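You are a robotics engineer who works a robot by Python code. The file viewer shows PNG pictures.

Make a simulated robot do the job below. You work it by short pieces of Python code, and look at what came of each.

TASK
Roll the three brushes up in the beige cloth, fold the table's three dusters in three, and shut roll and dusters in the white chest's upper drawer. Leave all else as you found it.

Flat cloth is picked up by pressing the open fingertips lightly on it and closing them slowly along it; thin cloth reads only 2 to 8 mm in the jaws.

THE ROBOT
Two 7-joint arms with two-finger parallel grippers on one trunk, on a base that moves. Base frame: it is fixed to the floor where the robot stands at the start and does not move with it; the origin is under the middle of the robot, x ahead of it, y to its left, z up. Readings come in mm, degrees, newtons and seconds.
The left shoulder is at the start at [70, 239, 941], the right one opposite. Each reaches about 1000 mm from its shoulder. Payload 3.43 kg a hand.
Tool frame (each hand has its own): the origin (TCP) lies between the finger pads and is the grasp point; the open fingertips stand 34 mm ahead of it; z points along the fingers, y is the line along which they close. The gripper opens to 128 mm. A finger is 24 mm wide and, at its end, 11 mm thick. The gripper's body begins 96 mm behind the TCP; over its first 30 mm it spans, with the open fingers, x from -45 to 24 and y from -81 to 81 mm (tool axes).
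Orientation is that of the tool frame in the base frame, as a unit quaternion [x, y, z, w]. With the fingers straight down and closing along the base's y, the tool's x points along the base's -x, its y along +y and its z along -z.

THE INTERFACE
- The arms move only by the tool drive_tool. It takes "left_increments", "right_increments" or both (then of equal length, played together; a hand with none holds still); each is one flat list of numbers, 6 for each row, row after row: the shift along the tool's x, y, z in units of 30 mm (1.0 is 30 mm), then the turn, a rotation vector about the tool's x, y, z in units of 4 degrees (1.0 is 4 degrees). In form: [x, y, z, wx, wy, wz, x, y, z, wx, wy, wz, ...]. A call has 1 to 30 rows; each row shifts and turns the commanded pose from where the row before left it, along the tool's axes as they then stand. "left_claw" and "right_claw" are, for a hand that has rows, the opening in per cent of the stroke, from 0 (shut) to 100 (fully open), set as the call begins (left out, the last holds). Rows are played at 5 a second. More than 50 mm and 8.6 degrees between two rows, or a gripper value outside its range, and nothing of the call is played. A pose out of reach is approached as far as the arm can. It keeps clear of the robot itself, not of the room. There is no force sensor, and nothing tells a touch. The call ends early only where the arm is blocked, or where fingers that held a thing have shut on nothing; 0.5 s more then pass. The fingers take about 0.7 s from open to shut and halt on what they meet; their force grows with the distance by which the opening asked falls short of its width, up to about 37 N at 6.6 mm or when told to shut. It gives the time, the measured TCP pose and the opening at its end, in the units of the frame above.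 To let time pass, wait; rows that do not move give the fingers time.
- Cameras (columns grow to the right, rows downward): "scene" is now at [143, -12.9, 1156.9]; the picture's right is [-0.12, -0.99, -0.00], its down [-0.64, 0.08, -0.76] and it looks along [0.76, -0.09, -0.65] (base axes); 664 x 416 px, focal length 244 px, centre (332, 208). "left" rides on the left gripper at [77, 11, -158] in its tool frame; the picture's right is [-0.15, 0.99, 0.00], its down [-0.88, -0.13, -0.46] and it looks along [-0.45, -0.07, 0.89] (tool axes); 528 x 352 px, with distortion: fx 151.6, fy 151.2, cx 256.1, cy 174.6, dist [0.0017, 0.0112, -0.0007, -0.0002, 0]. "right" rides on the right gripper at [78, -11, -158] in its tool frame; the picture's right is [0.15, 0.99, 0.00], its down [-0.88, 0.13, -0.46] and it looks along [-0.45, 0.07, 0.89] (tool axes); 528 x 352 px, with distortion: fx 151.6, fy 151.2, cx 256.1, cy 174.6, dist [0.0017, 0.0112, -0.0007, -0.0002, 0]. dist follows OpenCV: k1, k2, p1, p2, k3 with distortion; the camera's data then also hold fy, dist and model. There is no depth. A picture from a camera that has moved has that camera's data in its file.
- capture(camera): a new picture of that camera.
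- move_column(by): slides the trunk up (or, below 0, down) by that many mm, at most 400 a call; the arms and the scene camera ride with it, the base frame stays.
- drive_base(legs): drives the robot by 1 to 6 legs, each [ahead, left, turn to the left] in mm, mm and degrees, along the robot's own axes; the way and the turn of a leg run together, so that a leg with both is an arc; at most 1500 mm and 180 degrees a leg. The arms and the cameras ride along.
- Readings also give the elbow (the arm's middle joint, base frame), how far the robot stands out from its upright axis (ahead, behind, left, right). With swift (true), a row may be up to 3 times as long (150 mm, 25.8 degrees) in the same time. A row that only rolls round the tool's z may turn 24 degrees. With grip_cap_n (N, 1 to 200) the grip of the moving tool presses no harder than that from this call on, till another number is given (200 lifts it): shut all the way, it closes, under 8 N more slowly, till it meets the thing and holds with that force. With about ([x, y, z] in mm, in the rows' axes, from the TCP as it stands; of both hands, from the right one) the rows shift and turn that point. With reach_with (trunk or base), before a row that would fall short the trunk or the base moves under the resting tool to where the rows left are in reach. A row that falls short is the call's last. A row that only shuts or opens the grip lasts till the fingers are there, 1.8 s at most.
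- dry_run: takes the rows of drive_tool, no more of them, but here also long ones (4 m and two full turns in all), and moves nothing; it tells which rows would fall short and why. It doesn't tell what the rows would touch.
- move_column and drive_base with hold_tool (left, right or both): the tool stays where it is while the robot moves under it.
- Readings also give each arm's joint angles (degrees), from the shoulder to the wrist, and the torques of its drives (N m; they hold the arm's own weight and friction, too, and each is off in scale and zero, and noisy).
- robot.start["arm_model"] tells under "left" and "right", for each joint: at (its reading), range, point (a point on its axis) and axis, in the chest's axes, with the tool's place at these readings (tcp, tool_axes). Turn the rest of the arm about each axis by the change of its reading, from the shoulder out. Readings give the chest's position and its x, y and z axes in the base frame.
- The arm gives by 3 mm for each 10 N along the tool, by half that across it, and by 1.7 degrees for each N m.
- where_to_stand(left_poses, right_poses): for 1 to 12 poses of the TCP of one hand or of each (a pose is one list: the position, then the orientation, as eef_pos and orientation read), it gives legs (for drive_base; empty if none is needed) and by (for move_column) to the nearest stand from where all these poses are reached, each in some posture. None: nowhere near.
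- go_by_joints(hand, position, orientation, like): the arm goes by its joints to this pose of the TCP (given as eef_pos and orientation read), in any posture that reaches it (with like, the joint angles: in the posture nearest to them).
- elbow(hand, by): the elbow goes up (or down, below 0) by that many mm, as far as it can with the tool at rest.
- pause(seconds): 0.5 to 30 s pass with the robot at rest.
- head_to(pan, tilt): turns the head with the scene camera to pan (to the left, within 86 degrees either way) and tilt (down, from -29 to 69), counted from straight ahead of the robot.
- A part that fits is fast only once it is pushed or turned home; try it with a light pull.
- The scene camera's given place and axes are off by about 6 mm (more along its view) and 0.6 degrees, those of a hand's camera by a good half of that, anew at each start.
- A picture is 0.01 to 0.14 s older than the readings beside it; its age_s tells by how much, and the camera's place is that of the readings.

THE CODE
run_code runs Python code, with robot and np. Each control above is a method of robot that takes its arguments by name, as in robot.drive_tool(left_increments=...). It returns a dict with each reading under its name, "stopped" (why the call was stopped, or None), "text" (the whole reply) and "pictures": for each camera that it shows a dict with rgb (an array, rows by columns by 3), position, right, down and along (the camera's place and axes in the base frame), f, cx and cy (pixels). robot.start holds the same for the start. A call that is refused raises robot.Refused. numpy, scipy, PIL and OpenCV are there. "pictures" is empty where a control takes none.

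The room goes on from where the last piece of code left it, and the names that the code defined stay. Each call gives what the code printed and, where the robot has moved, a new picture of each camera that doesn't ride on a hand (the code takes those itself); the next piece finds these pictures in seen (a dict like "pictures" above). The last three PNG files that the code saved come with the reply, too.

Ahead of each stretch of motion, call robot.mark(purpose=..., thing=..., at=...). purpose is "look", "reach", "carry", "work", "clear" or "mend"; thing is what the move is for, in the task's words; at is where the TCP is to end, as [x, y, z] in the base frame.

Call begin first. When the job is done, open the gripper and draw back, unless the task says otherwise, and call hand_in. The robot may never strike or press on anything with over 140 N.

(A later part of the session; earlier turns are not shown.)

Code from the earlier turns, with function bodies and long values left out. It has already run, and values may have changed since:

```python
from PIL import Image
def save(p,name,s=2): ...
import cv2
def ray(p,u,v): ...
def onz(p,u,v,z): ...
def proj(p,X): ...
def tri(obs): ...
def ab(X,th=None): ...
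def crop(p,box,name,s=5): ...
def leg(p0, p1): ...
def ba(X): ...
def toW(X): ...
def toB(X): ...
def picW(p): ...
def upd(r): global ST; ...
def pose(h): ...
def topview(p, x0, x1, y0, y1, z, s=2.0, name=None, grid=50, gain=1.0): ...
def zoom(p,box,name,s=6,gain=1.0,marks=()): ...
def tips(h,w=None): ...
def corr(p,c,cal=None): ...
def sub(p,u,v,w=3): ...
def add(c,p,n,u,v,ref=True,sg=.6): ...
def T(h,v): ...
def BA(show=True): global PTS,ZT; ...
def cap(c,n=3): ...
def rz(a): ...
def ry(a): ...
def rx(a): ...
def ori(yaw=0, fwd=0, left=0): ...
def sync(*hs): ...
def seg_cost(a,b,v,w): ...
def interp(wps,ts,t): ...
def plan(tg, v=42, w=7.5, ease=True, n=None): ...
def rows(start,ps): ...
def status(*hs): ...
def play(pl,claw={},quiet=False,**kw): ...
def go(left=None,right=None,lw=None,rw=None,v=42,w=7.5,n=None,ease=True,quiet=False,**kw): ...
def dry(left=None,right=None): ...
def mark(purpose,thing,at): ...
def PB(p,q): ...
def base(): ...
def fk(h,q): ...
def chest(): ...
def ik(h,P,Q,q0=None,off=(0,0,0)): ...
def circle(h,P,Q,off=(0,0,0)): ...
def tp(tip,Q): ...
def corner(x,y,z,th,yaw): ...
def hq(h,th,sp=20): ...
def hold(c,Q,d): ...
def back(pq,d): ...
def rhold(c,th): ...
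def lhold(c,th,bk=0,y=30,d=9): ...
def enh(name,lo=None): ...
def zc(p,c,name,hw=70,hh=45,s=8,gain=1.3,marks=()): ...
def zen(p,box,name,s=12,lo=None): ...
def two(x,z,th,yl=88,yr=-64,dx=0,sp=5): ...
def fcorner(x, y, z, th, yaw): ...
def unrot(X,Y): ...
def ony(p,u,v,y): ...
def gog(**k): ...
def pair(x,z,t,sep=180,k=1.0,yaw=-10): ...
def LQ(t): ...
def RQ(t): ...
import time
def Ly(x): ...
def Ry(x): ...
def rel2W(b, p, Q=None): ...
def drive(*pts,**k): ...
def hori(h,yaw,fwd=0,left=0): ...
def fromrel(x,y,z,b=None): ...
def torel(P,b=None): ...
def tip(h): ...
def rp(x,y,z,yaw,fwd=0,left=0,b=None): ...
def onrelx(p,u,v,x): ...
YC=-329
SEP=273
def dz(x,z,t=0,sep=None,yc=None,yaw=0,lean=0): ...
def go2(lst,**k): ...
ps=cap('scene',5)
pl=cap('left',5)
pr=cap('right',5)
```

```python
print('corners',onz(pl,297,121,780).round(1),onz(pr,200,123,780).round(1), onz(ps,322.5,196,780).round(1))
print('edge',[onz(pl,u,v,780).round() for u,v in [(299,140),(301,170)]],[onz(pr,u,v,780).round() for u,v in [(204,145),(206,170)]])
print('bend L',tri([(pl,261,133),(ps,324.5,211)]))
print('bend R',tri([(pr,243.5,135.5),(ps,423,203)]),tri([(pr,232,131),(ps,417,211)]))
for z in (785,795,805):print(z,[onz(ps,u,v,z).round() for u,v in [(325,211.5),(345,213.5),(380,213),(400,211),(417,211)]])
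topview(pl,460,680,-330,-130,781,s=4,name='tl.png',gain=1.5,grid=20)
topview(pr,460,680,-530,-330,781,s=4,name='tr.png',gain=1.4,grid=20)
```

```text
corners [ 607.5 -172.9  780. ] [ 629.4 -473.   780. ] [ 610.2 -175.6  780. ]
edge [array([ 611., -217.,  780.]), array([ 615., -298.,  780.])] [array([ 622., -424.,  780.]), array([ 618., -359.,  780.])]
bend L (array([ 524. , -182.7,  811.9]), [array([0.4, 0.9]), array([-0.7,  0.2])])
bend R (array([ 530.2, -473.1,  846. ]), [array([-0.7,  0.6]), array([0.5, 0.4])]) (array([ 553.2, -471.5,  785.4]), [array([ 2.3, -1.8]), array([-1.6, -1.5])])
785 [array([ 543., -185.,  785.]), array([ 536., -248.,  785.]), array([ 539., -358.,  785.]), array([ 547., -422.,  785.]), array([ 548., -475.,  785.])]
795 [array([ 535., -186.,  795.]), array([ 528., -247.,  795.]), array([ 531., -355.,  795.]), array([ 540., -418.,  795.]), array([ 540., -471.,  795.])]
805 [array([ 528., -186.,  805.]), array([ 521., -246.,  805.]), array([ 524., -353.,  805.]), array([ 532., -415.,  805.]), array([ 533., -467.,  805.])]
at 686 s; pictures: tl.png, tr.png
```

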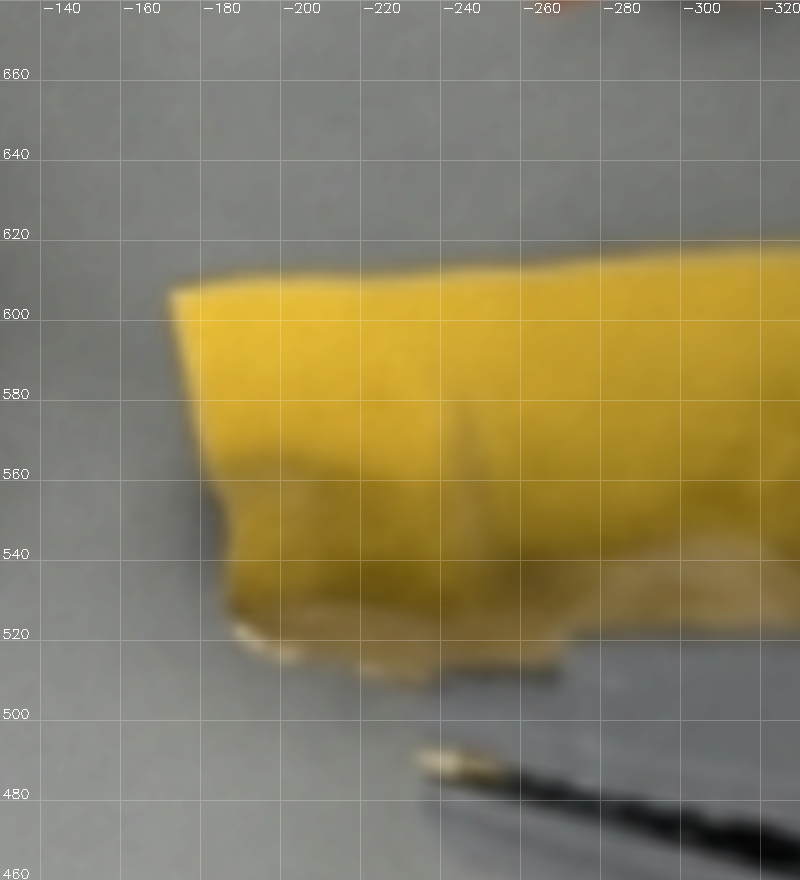

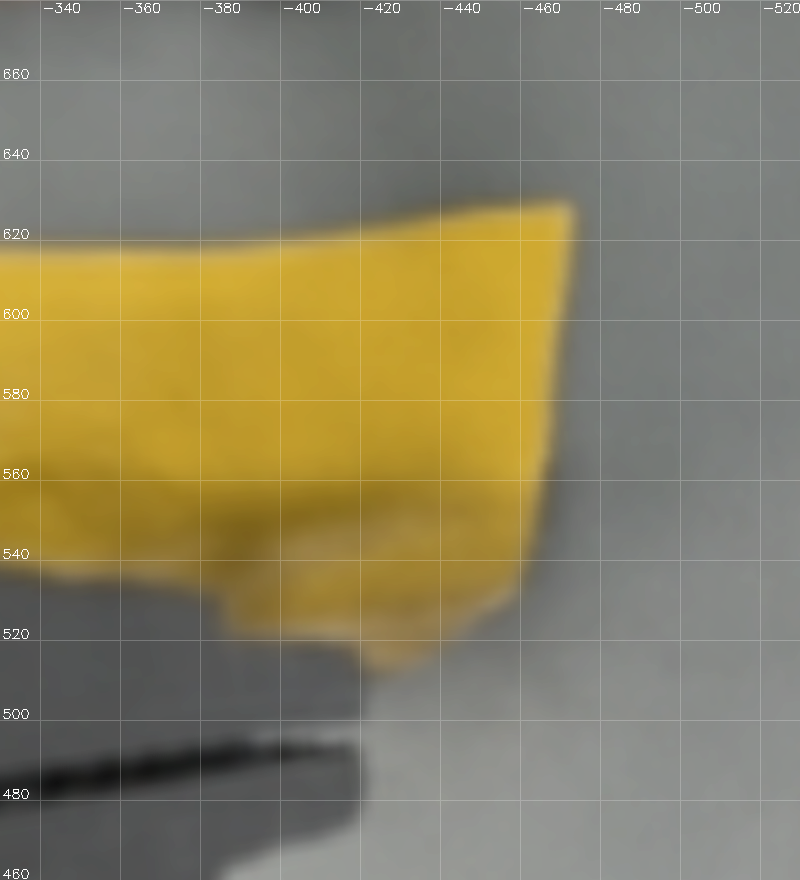

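```python
from scipy.optimize import minimize
def sim2d(path,L=240,Lb=22,N=24,mu=0.6,th=3.5,X0=None,step=4,snap=None):
    # node 0 = free bottom edge, node N = hand (pinned); quasi-static with lagged friction
    ds=L/N;B=Lb**3;ks=4000.;kc=300.
    X=np.c_[np.full(N+1,path[0][0]),path[0][1]-L+ds*np.arange(N+1)].astype(float) if X0 is None else X0.copy()
    pts=[]
    for a,b in zip(path,path[1:]):
        a=np.array(a,float);b=np.array(b,float);m=max(1,int(np.linalg.norm(b-a)/step));pts+=[a+(b-a)*(k+1)/m for k in range(m)]
    I,J=np.meshgrid(np.arange(N+1),np.arange(N),indexing='ij');msk=(I-J>2)|(J-I>1)
    def cont(X):
        A=X[:-1];D=X[1:]-A;R=X[:,None]-A[None];t=np.clip((R*D[None]).sum(-1)/(D*D).sum(-1)[None],0,1)
        V=R-t[...,None]*D[None];d=np.linalg.norm(V,axis=-1);i,j=np.nonzero(msk&(d<th+3));return i,j,t[i,j],V[i,j]/np.maximum(d[i,j],1e-9)[:,None],d[i,j]
    out=[]
    for hp in pts:
      Xp=X.copy()
      for it in range(2):
        ci,cj,ct,cn,cd=cont(Xp if it==0 else X)
        Nf=kc*np.maximum(0,780-X[:,1]);Nc=kc*np.maximum(0,th-cd);tg=np.c_[-cn[:,1],cn[:,0]]
        rp_=Xp[ci]-(Xp[cj]*(1-ct[:,None])+Xp[cj+1]*ct[:,None])
        def E(v):
            Y=np.vstack([v.reshape(-1,2),hp]);G=np.zeros_like(Y)
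            D=Y[1:]-Y[:-1];l=np.linalg.norm(D,axis=1);e=.5*ks/ds*((l-ds)**2).sum();f=(ks/ds*(l-ds)/l)[:,None]*D;G[1:]+=f;G[:-1]-=f
            an=np.arctan2(D[:,1],D[:,0]);k=(np.diff(an)+np.pi)%(2*np.pi)-np.pi;e+=.5*B/ds*(k*k).sum()
            ga=np.zeros(N);ga[1:]+=B/ds*k;ga[:-1]-=B/ds*k;f=(ga/l**2)[:,None]*np.c_[-D[:,1],D[:,0]];G[1:]+=f;G[:-1]-=f
            w=np.full(N+1,ds);w[0]/=2;e+=(w*Y[:,1]).sum();G[:,1]+=w
            p=np.maximum(0,780-Y[:,1]);e+=.5*kc*(p*p).sum();G[:,1]-=kc*p
            s=Y[:,0]-Xp[:,0];r=np.sqrt(s*s+.05**2);e+=(mu*Nf*r).sum();G[:,0]+=mu*Nf*s/r
            if len(ci):
                R=Y[ci]-(Y[cj]*(1-ct[:,None])+Y[cj+1]*ct[:,None]);p=np.maximum(0,th-(R*cn).sum(1));e+=.5*kc*(p*p).sum()
                s=((R-rp_)*tg).sum(1);r=np.sqrt(s*s+.05**2);e+=(mu*Nc*r).sum()
                f=-kc*p[:,None]*cn+(mu*Nc*s/r)[:,None]*tg
                np.add.at(G,ci,f);np.add.at(G,cj,-f*(1-ct[:,None]));np.add.at(G,cj+1,-f*ct[:,None])
            e+=.01*((Y-Xp)**2).sum();G+=.02*(Y-Xp)
            return e,G[:-1].ravel()
        r=minimize(E,X[:-1].ravel(),jac=True,method='L-BFGS-B',options=dict(maxiter=400,ftol=1e-13))
        X=np.vstack([r.x.reshape(-1,2),hp])
      out.append(X.copy())
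    return out
def draw2d(sets,name,x0=460,x1=680,z0=770,z1=960,s=4):
    im=np.full(((z1-z0)*s,(x1-x0)*s,3),255,np.uint8)
    for g in range(x0,x1,20):cv2.line(im,((g-x0)*s,0),((g-x0)*s,im.shape[0]),(220,220,220));cv2.putText(im,str(g),((g-x0)*s,12),0,.4,(0,0,0))
    for g in range(780,z1,20):cv2.line(im,(0,(z1-g)*s),(im.shape[1],(z1-g)*s),(220,220,220));cv2.putText(im,str(g),(0,(z1-g)*s),0,.4,(0,0,0))
    cols=[(200,0,0),(0,140,0),(0,0,220),(200,120,0),(150,0,150),(0,150,150)]
    for k,X in enumerate(sets):
        P=np.c_[(X[:,0]-x0)*s,(z1-X[:,1])*s].astype(np.int32);cv2.polylines(im,[P],False,cols[k%6],2,cv2.LINE_AA)
    Image.fromarray(im).save(name)
t0=time.time();S={}
for Lb in (16,22,30):
    S[Lb]=sim2d([(632,1036),(600,1012),(505,944)],L=242,Lb=Lb);print(Lb,S[Lb][-1][0],time.time()-t0)
draw2d([S[k][-1] for k in S],'sim.png')
```

```text
16 [626.9 780. ] 1.0999553203582764
22 [627.1 780. ] 2.155452013015747
30 [627.2 780. ] 3.1340062618255615
at 686 s; pictures: sim.png
```

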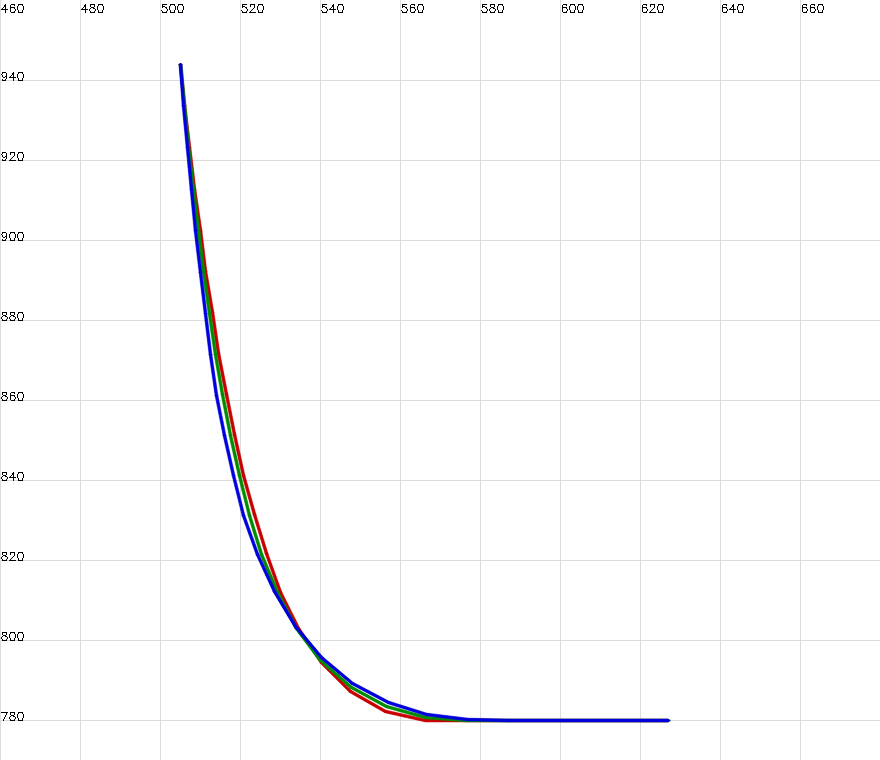

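```python
def report(X):
    f1=X[:16,0].min();i1=X[:16,0].argmin();f2=X[i1:,0].max();i2=i1+X[i1:,0].argmax()
    return 'edge %.0f fold1 %.0f (W1 %.0f, s=%d) fold2 %.0f (W2 %.0f, s=%d)'%(X[0,0],f1,X[0,0]-f1,i1*10,f2,f2-f1,i2*10)
res=[]
for Lb in (16,22,30):
  for leg2,leg3 in [([(505,944),(630,845)],[(630,845),(570,805)]),([(505,944),(560,905),(640,850)],[(640,850),(630,835),(575,802)])]:
    a=sim2d(leg2,L=242,Lb=Lb,X0=S[Lb][-1]);b=sim2d(leg3,L=242,Lb=Lb,X0=a[-1])
    print(Lb,report(a[-1]),'|',report(b[-1]))
    if Lb==22:res+=[a[len(a)//2],a[-1],b[-1]]
draw2d(res,'sim.png')
```

```text
16 edge 626 fold1 531 (W1 94, s=100) fold2 630 (W2 99, s=240) | edge 626 fold1 530 (W1 95, s=100) fold2 614 (W2 83, s=190)
16 edge 627 fold1 537 (W1 90, s=90) fold2 640 (W2 103, s=240) | edge 627 fold1 537 (W1 90, s=90) fold2 623 (W2 86, s=190)
22 edge 627 fold1 536 (W1 91, s=100) fold2 630 (W2 94, s=240) | edge 627 fold1 536 (W1 91, s=100) fold2 615 (W2 79, s=190)
22 edge 627 fold1 541 (W1 86, s=90) fold2 640 (W2 99, s=240) | edge 627 fold1 541 (W1 86, s=90) fold2 623 (W2 82, s=190)
30 edge 628 fold1 522 (W1 105, s=110) fold2 630 (W2 108, s=240) | edge 628 fold1 486 (W1 142, s=150) fold2 570 (W2 84, s=240)
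30 edge 628 fold1 531 (W1 97, s=100) fold2 640 (W2 109, s=240) | edge 628 fold1 489 (W1 138, s=150) fold2 575 (W2 86, s=240)
at 686 s; pictures: sim.png
```

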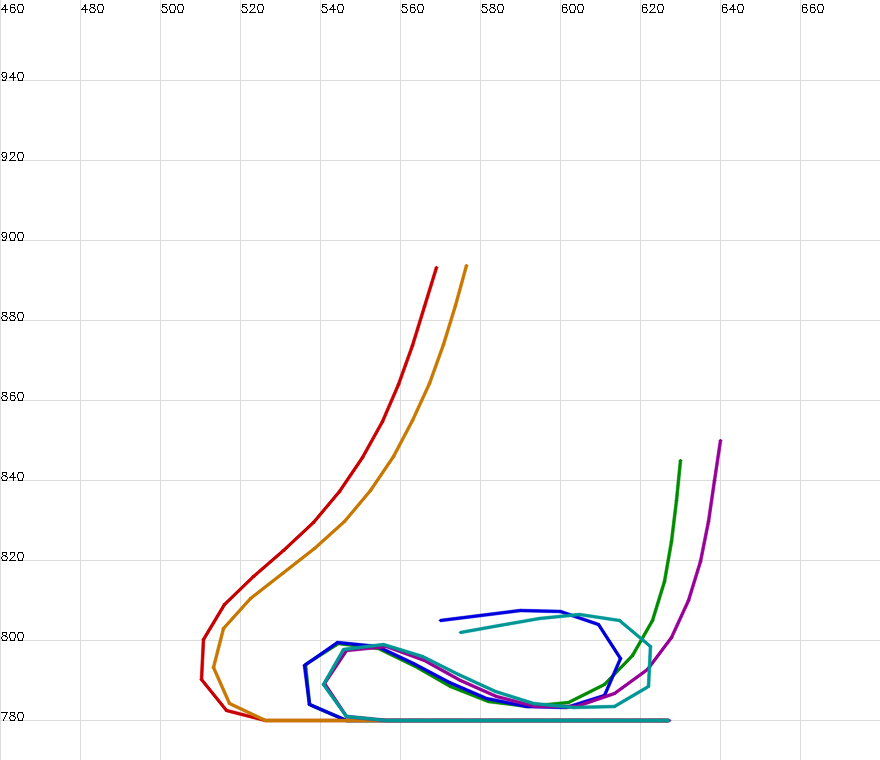

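```python
def dzs(x,z,t=0,dx=0,dzz=0,sep=None,yaw=0,lean=0):
    a,_=dz(x-dx,z-dzz,t,sep,None,yaw,lean);_,b=dz(x+dx,z+dzz,t,sep,None,yaw,lean);return a,b
go2([dzs(560,896,2,3,2),dzs(629,842,8,7,4)],v=17)
ps=cap('scene',5);pl=cap('left',5);pr=cap('right',5)
zc(ps,[570,YC,810],'zs.png',hw=70,hh=45,s=8,gain=1.5)
topview(pl,460,680,-330,-130,785,s=4,name='tl.png',gain=1.5,grid=20)
topview(pr,460,680,-530,-330,785,s=4,name='tr.png',gain=1.4,grid=20)
```

```text
left P [ 617.4 -192.   871.5] err [ 0.2  0.5 -0.2] ang 0.3 w 2.5 q [ 102    7 -126   84   98  -55  -17] elb [ 443.   67. 1280.]
right P [ 632.3 -466.1  879.2] err [ 1.  -0.6 -0.5] ang 0.4 w 1.6 q [  95   41 -114   93   86  -64  -36] elb [ 372. -693. 1232.]
at 690 s; pictures: scene, zs.png, tl.png, tr.png
```

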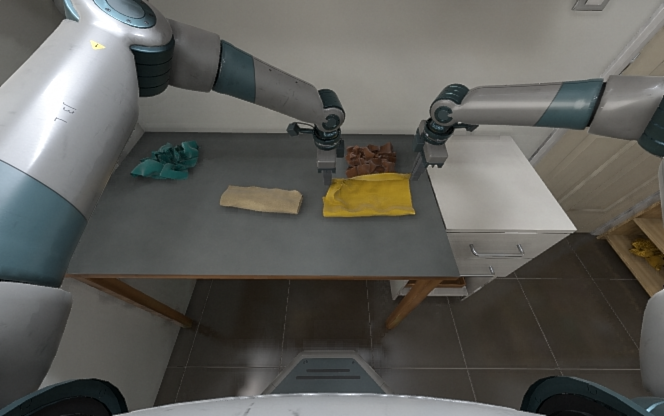

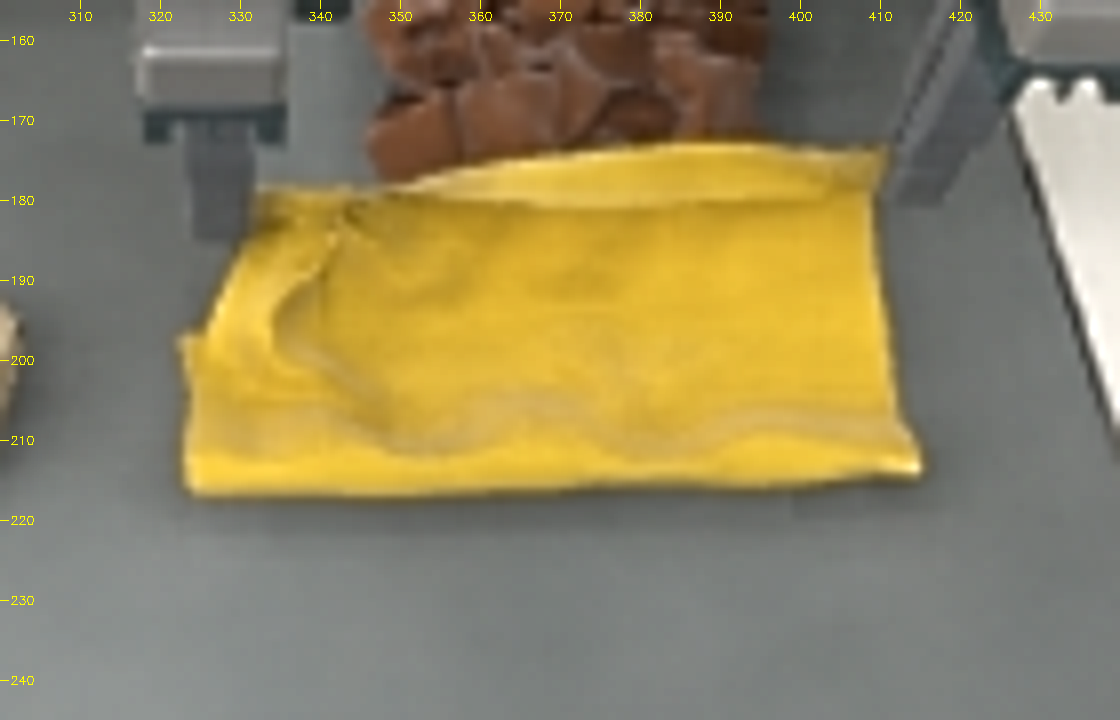

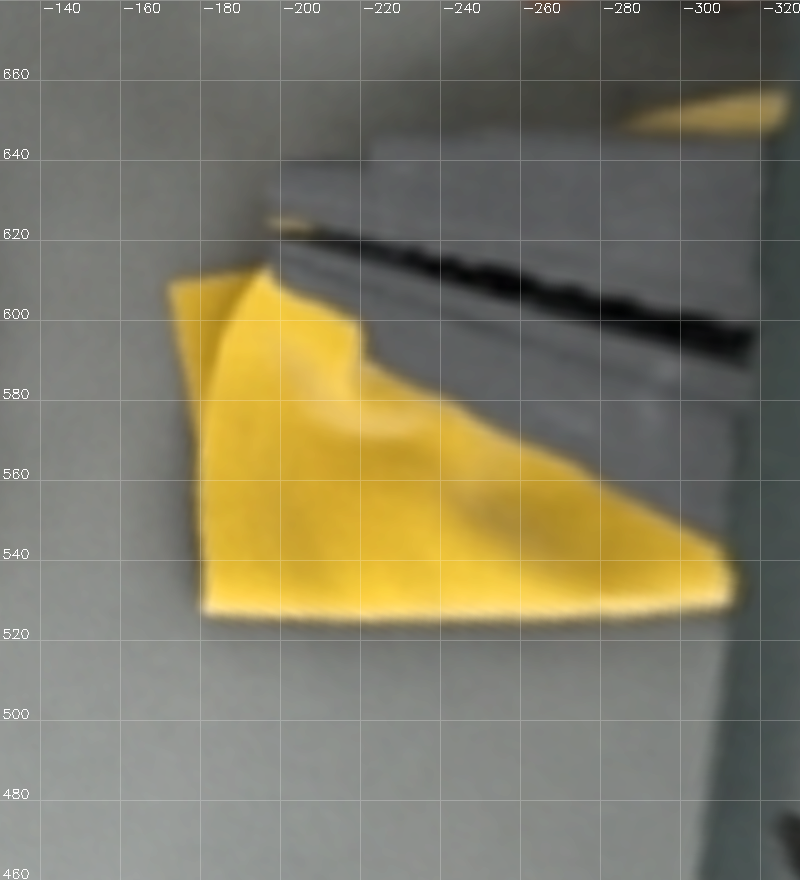

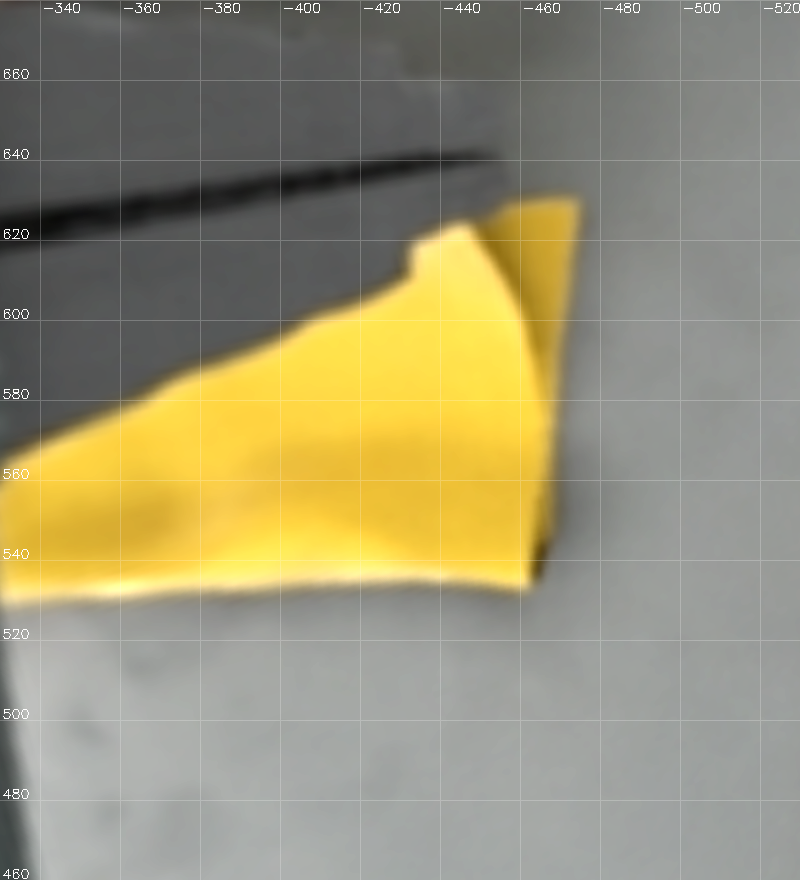

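```python
go2([dzs(612,826,-4,6,3),dzs(578,808,-28,4,1,sep=271)],v=13,w=6)
ps=cap('scene',5);pl=cap('left',5);pr=cap('right',5)
zc(ps,[570,YC,810],'zs.png',hw=70,hh=45,s=8,gain=1.5)
topview(pl,460,680,-330,-130,785,s=4,name='tl.png',gain=1.5,grid=20)
topview(pr,460,680,-530,-330,785,s=4,name='tr.png',gain=1.4,grid=20)
```

```text
left P [ 590.3 -193.4  836.8] err [ 0.4  0.1 -0.2] ang 0.2 w 2.5 q [  86   -1 -117   45  126  -89  -50] elb [ 446.    4. 1166.]
right P [ 598.6 -464.7  839.4] err [ 0.6 -0.2  0.4] ang 0.3 w 1.6 q [  86   27 -112   60  114  -92  -60] elb [ 420. -603. 1173.]
at 692 s; pictures: scene, zs.png, tl.png, tr.png
```

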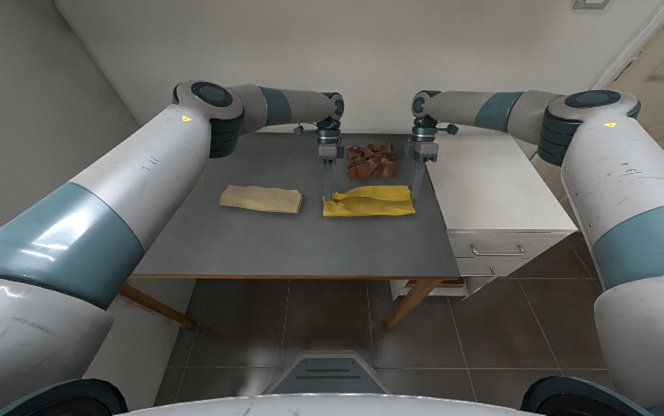

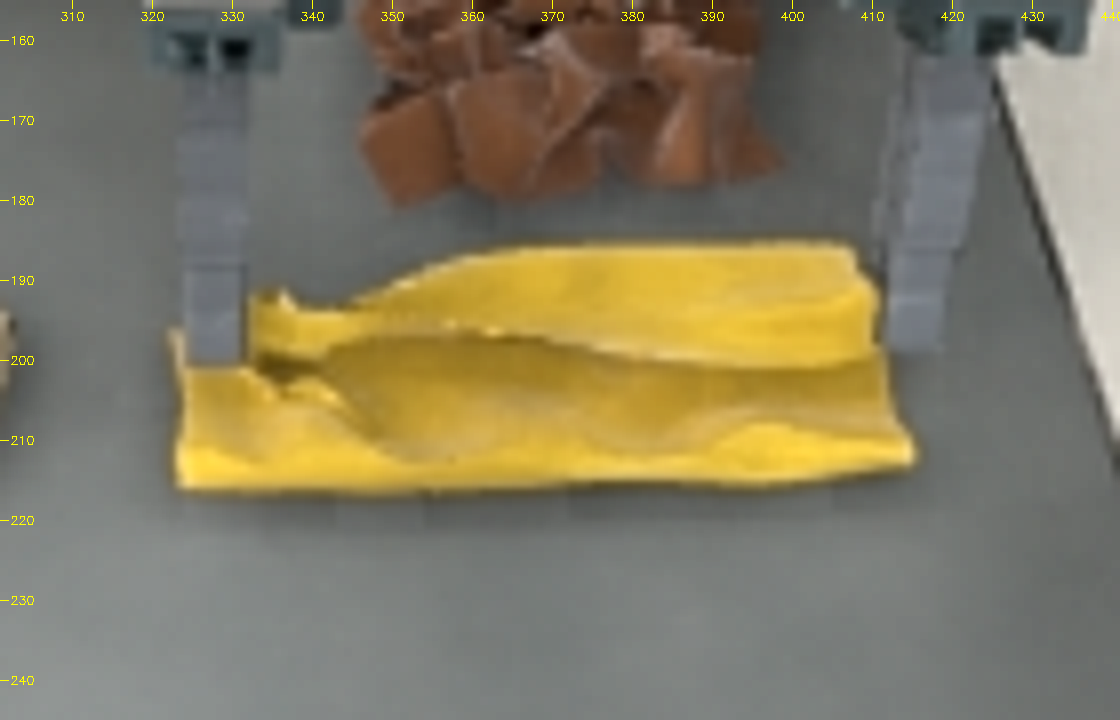

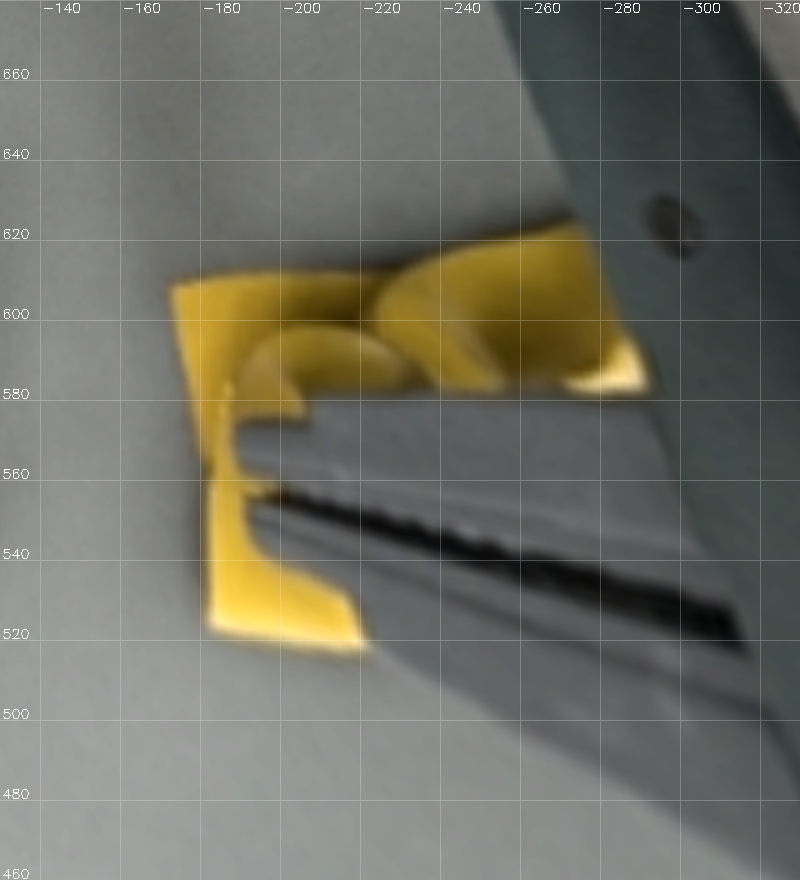

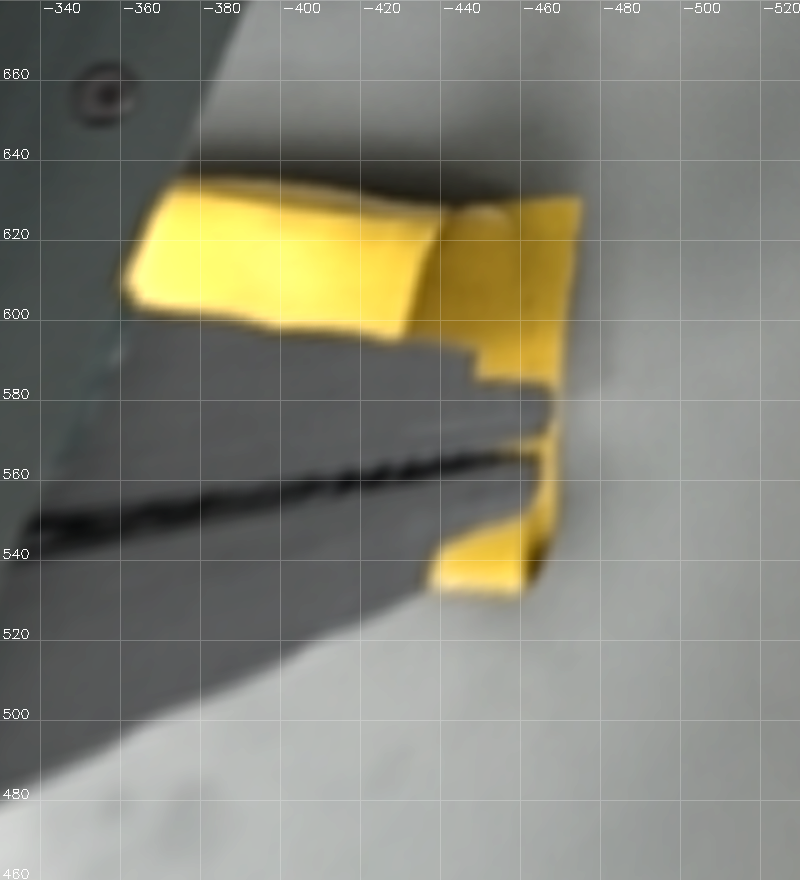

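```python
go(left=[tp([556,YC+137,806],ori(-90,-35,0))],right=[tp([553,YC-137,807],ori(90,-35,0))],v=12,w=6,quiet=True)
ps=cap('scene',4);zc(ps,[570,YC,810],'zs0.png',hw=70,hh=35,s=8,gain=1.5)
mark('clear','yellow duster',[570,YC,880])
gog(left=[tp([553,YC+150,808],ori(-90,-35,0)),tp([550,YC+172,815],ori(-90,-32,0)),tp([560,YC+175,870],ori(-90,-10,0))],
    right=[tp([550,YC-150,809],ori(90,-35,0)),tp([547,YC-172,816],ori(90,-32,0)),tp([560,YC-175,870],ori(90,-10,0))],lw=30,rw=30,v=16)
ps=cap('scene',5);pl=cap('left',5);pr=cap('right',5)
zc(ps,[570,YC,810],'zs.png',hw=70,hh=35,s=8,gain=1.5)
a=topview(pl,490,670,-330,-150,790,s=3,name='tl.png',gain=1.5,grid=20)
b=topview(pr,490,670,-510,-330,790,s=3,name='tr.png',gain=1.4,grid=20)
Image.fromarray(np.hstack([np.array(Image.open('tl.png')),np.array(Image.open('tr.png'))])).save('tt.png')
Image.open('zs0.png').save('zs0.png');Image.open('zs.png').save('zs.png')
```

```text
left P [ 566.7 -153.1  903. ] err [ 0.8  0.9 -0.5] ang 0.2 w 29.5 q [ 101   13 -120   84  115  -69  -30] elb [ 438.  109. 1277.]
right P [ 567.1 -504.4  902.8] err [ 1.2 -0.4 -0.7] ang 0.2 w 29.5 q [  97   44 -112   91  102  -79  -46] elb [ 356. -713. 1238.]
at 696 s; pictures: scene, tt.png, zs0.png, zs.png
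```

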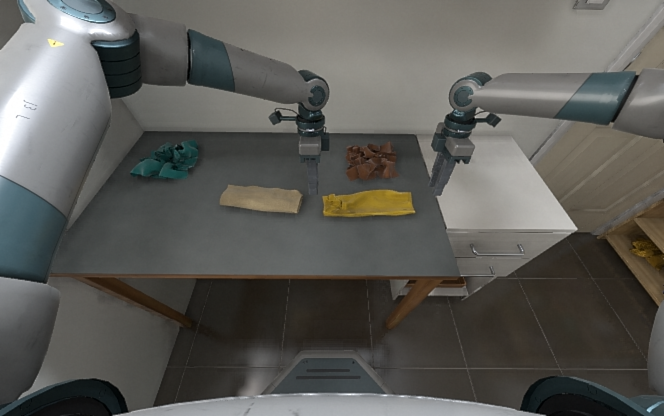

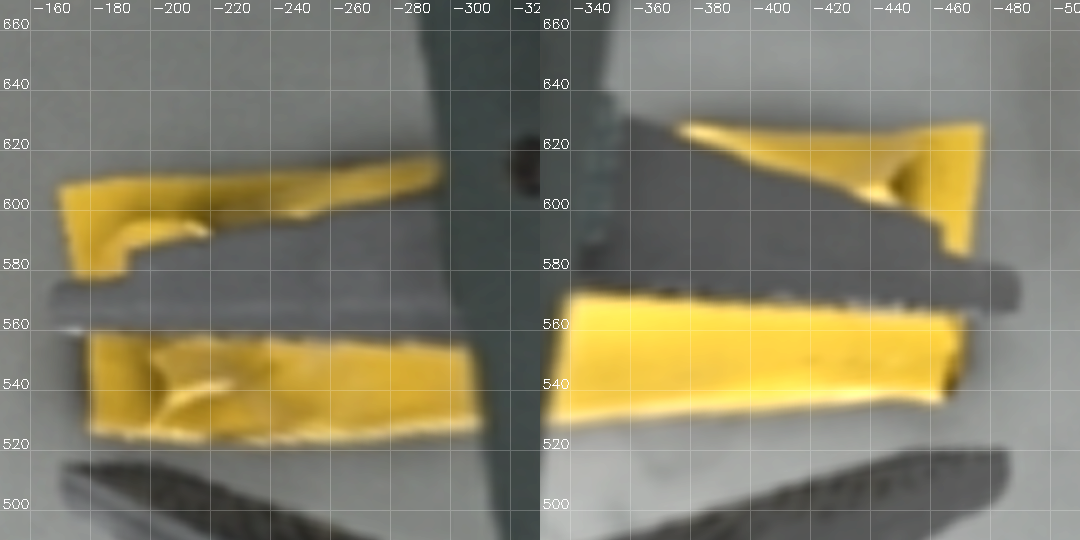

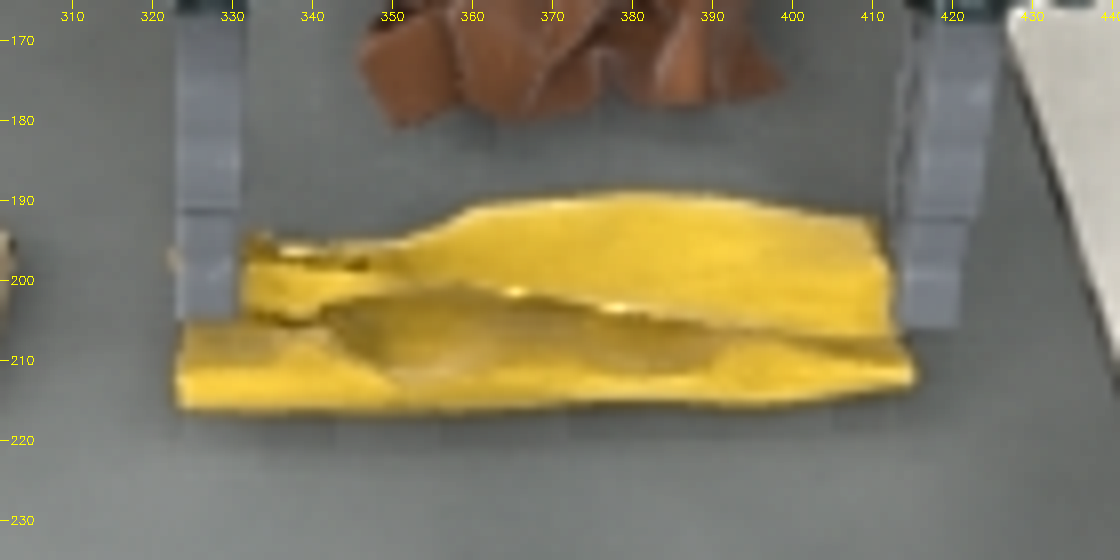

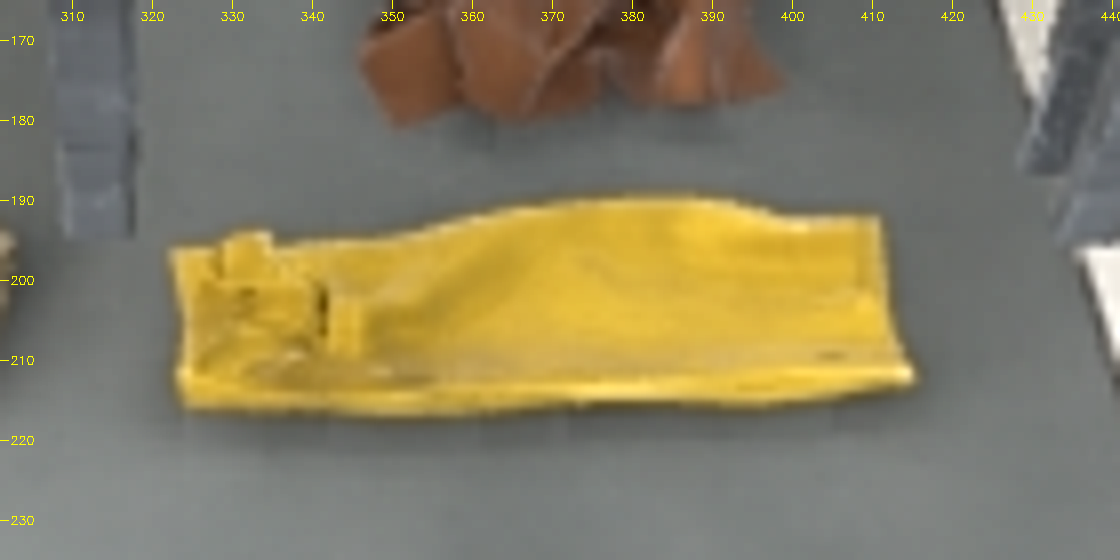

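```python
mark('reach','brown duster',[670,-260,904])
drive([45,-305,0])
status()
ps=cap('scene',6);pl=cap('left',8);pr=cap('right',5)
zc(pl,[565,-220,795],'zl.png',hw=55,hh=45,s=9,gain=1.5)
topview(pl,490,650,-340,-150,795,s=5,name='tl.png',gain=1.5,grid=20)
zc(ps,[570,YC,800],'zs.png',hw=65,hh=30,s=9,gain=1.5)
```

```text
base [  48.7 -300.1    0. ] None
left P [ 663.5 -261.2  903.3] err [0. 0. 0.] ang 0.0 w 29.5 q [ 101   13 -120   83  115  -69  -30] elb [ 537.    2. 1277.]
right P [ 661.9 -612.4  903.2] err [0. 0. 0.] ang 0.0 w 29.5 q [  97   44 -112   91  102  -80  -46] elb [ 449. -819. 1238.]
at 698 s; pictures: scene, zl.png, tl.png, zs.png
```

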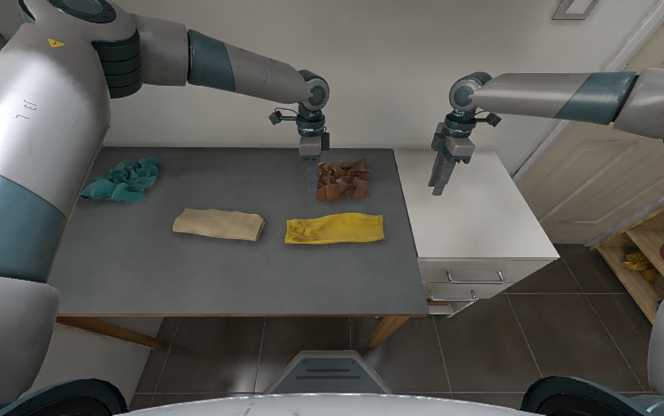

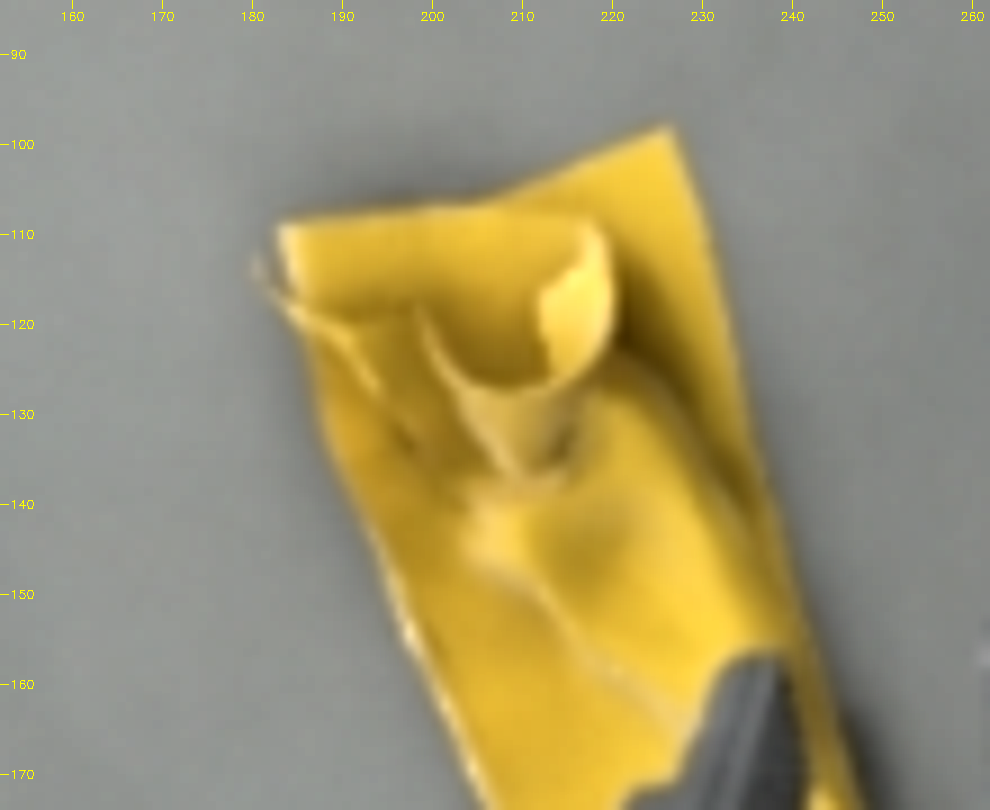

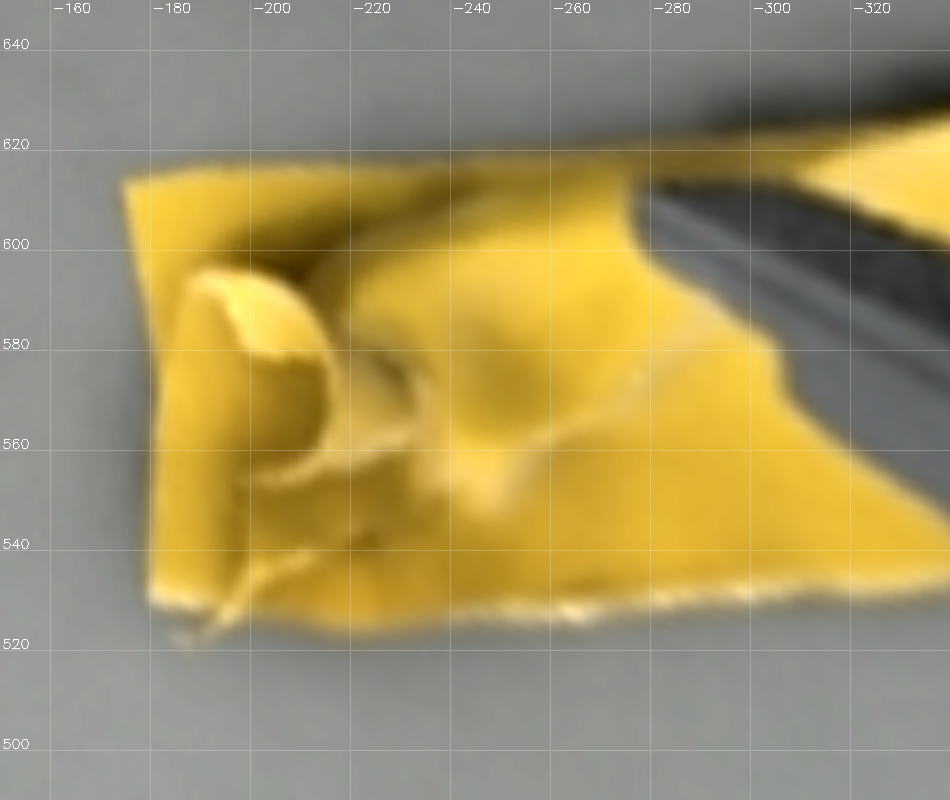

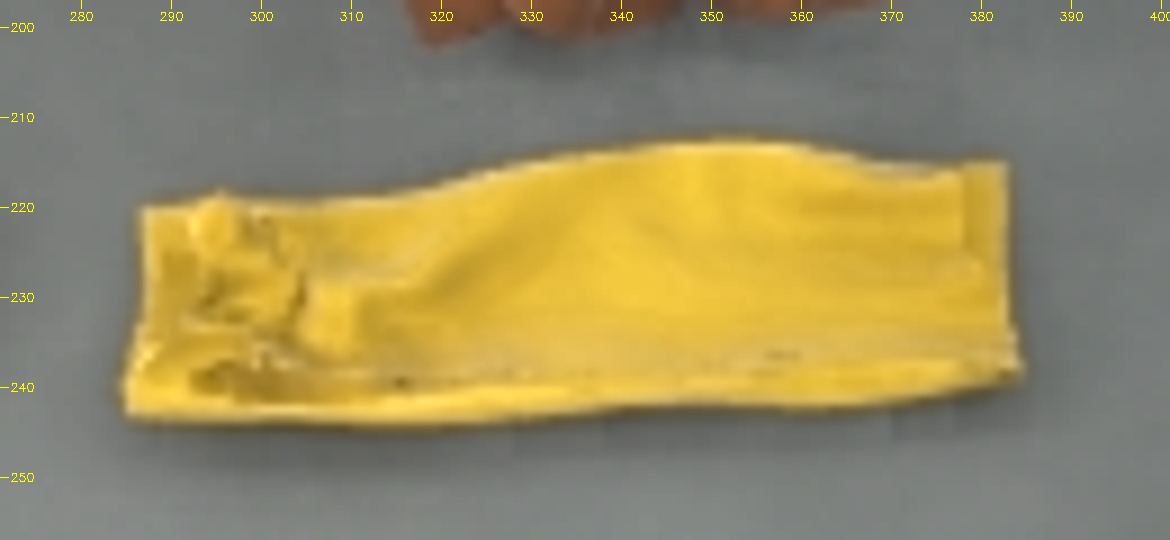

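```python
ps=cap('scene',12)
zoom(ps,(278,208,322,250),'zs.png',22,1.5)
for n,(u,v) in dict(k1=(212,117),k2=(213.5,126),k3=(220,119),k4=(217,108),k5=(198.5,118),cor=(180,112),k6=(194,127),k7=(205,127)).items():
    print(n,[(z,onz(pl,u,v,z)[:2].round().tolist(),proj(ps,onz(pl,u,v,z)).round(1).tolist()) for z in (785,800,815,830)])
```

```text
k1 [(785, [575.0, -200.0], [293.4, 228.9]), (800, [582.0, -199.0], [292.7, 224.1]), (815, [590.0, -198.0], [292.0, 219.1]), (830, [597.0, -197.0], [291.2, 214.1])]
k2 [(785, [573.0, -216.0], [298.7, 229.5]), (800, [581.0, -214.0], [297.7, 224.6]), (815, [588.0, -212.0], [296.7, 219.6]), (830, [596.0, -210.0], [295.8, 214.5])]
k3 [(785, [589.0, -205.0], [295.6, 224.9]), (800, [596.0, -204.0], [294.8, 220.3]), (815, [603.0, -203.0], [294.0, 215.6]), (830, [609.0, -201.0], [293.2, 210.7])]
k4 [(785, [589.0, -187.0], [289.4, 225.0]), (800, [596.0, -187.0], [288.9, 220.4]), (815, [602.0, -186.0], [288.4, 215.7]), (830, [609.0, -186.0], [287.8, 210.8])]
k5 [(785, [548.0, -198.0], [291.9, 236.8]), (800, [557.0, -197.0], [291.3, 231.5]), (815, [566.0, -197.0], [290.6, 226.1]), (830, [575.0, -196.0], [289.9, 220.6])]
cor [(785, [515.0, -184.0], [285.5, 247.0]), (800, [526.0, -183.0], [285.2, 241.1]), (815, [536.0, -183.0], [284.8, 235.0]), (830, [547.0, -183.0], [284.4, 228.9])]
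k6 [(785, [533.0, -213.0], [296.5, 241.4]), (800, [543.0, -211.0], [295.6, 235.8]), (815, [552.0, -209.0], [294.7, 230.1]), (830, [562.0, -208.0], [293.8, 224.3])]
k7 [(785, [556.0, -216.0], [298.1, 234.6]), (800, [564.0, -214.0], [297.2, 229.4]), (815, [572.0, -212.0], [296.2, 224.1]), (830, [581.0, -210.0], [295.2, 218.7])]
at 698 s; pictures: zs.png
```

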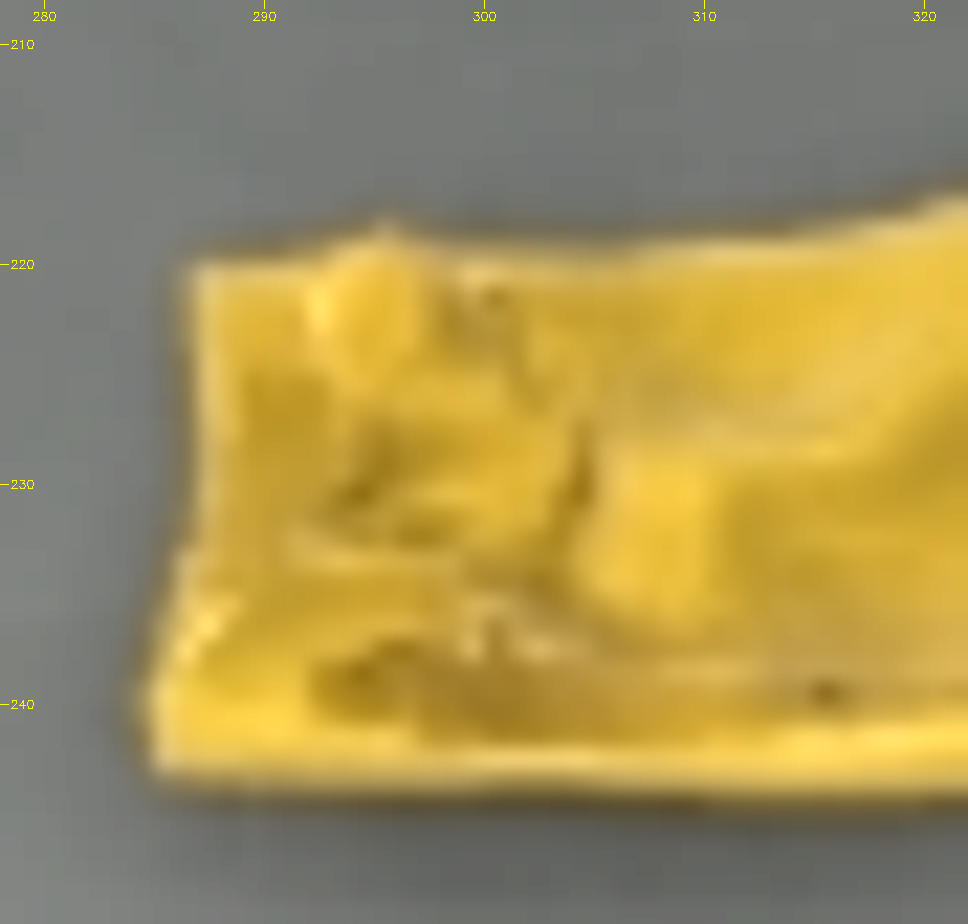

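```python
pl_or=pl
mark('work','yellow duster: smooth the rumpled end',[589,-206,828])
go(left=[tp([605,-215,850],ori(-90,-3,0)),tp([589,-206,822],ori(-90,0,0)),tp([589,-206,794],ori(-90,0,0))],
   right=[tp([670,-520,880],ori(75,0,0)),tp([680,-480,885],ori(65,0,0)),tp([685,-455,890],ori(55,0,0))],lw=26,rw=54,v=30,quiet=True)
gog(lw=0,n=2,grip_cap_n=15)
pl=cap('left',5)
topview(pl,500,650,-290,-150,795,s=5,name='tl0.png',gain=1.5,grid=20)
gog(left=[tp([602,-186,799],ori(-90,0,0))],v=10)
pl=cap('left',5);ps=cap('scene',6)
topview(pl,500,650,-290,-150,795,s=5,name='tl.png',gain=1.5,grid=20)
zc(ps,[570,YC,800],'zs.png',hw=65,hh=30,s=9,gain=1.5)
```

```text
left P [ 588.4 -205.3  828.6] err [-0.6  0.7  0.6] ang 0.1 w 2.5 q [  99   22 -126  108   87  -57   -6] elb [ 522.   71. 1253.]
left P [ 602.4 -185.9  832.9] err [ 0.4  0.1 -0.1] ang 0.3 w 2.5 q [  99   24 -126  107   88  -57  -10] elb [ 517.   87. 1255.]
at 705 s; pictures: scene, tl0.png, tl.png, zs.png
```

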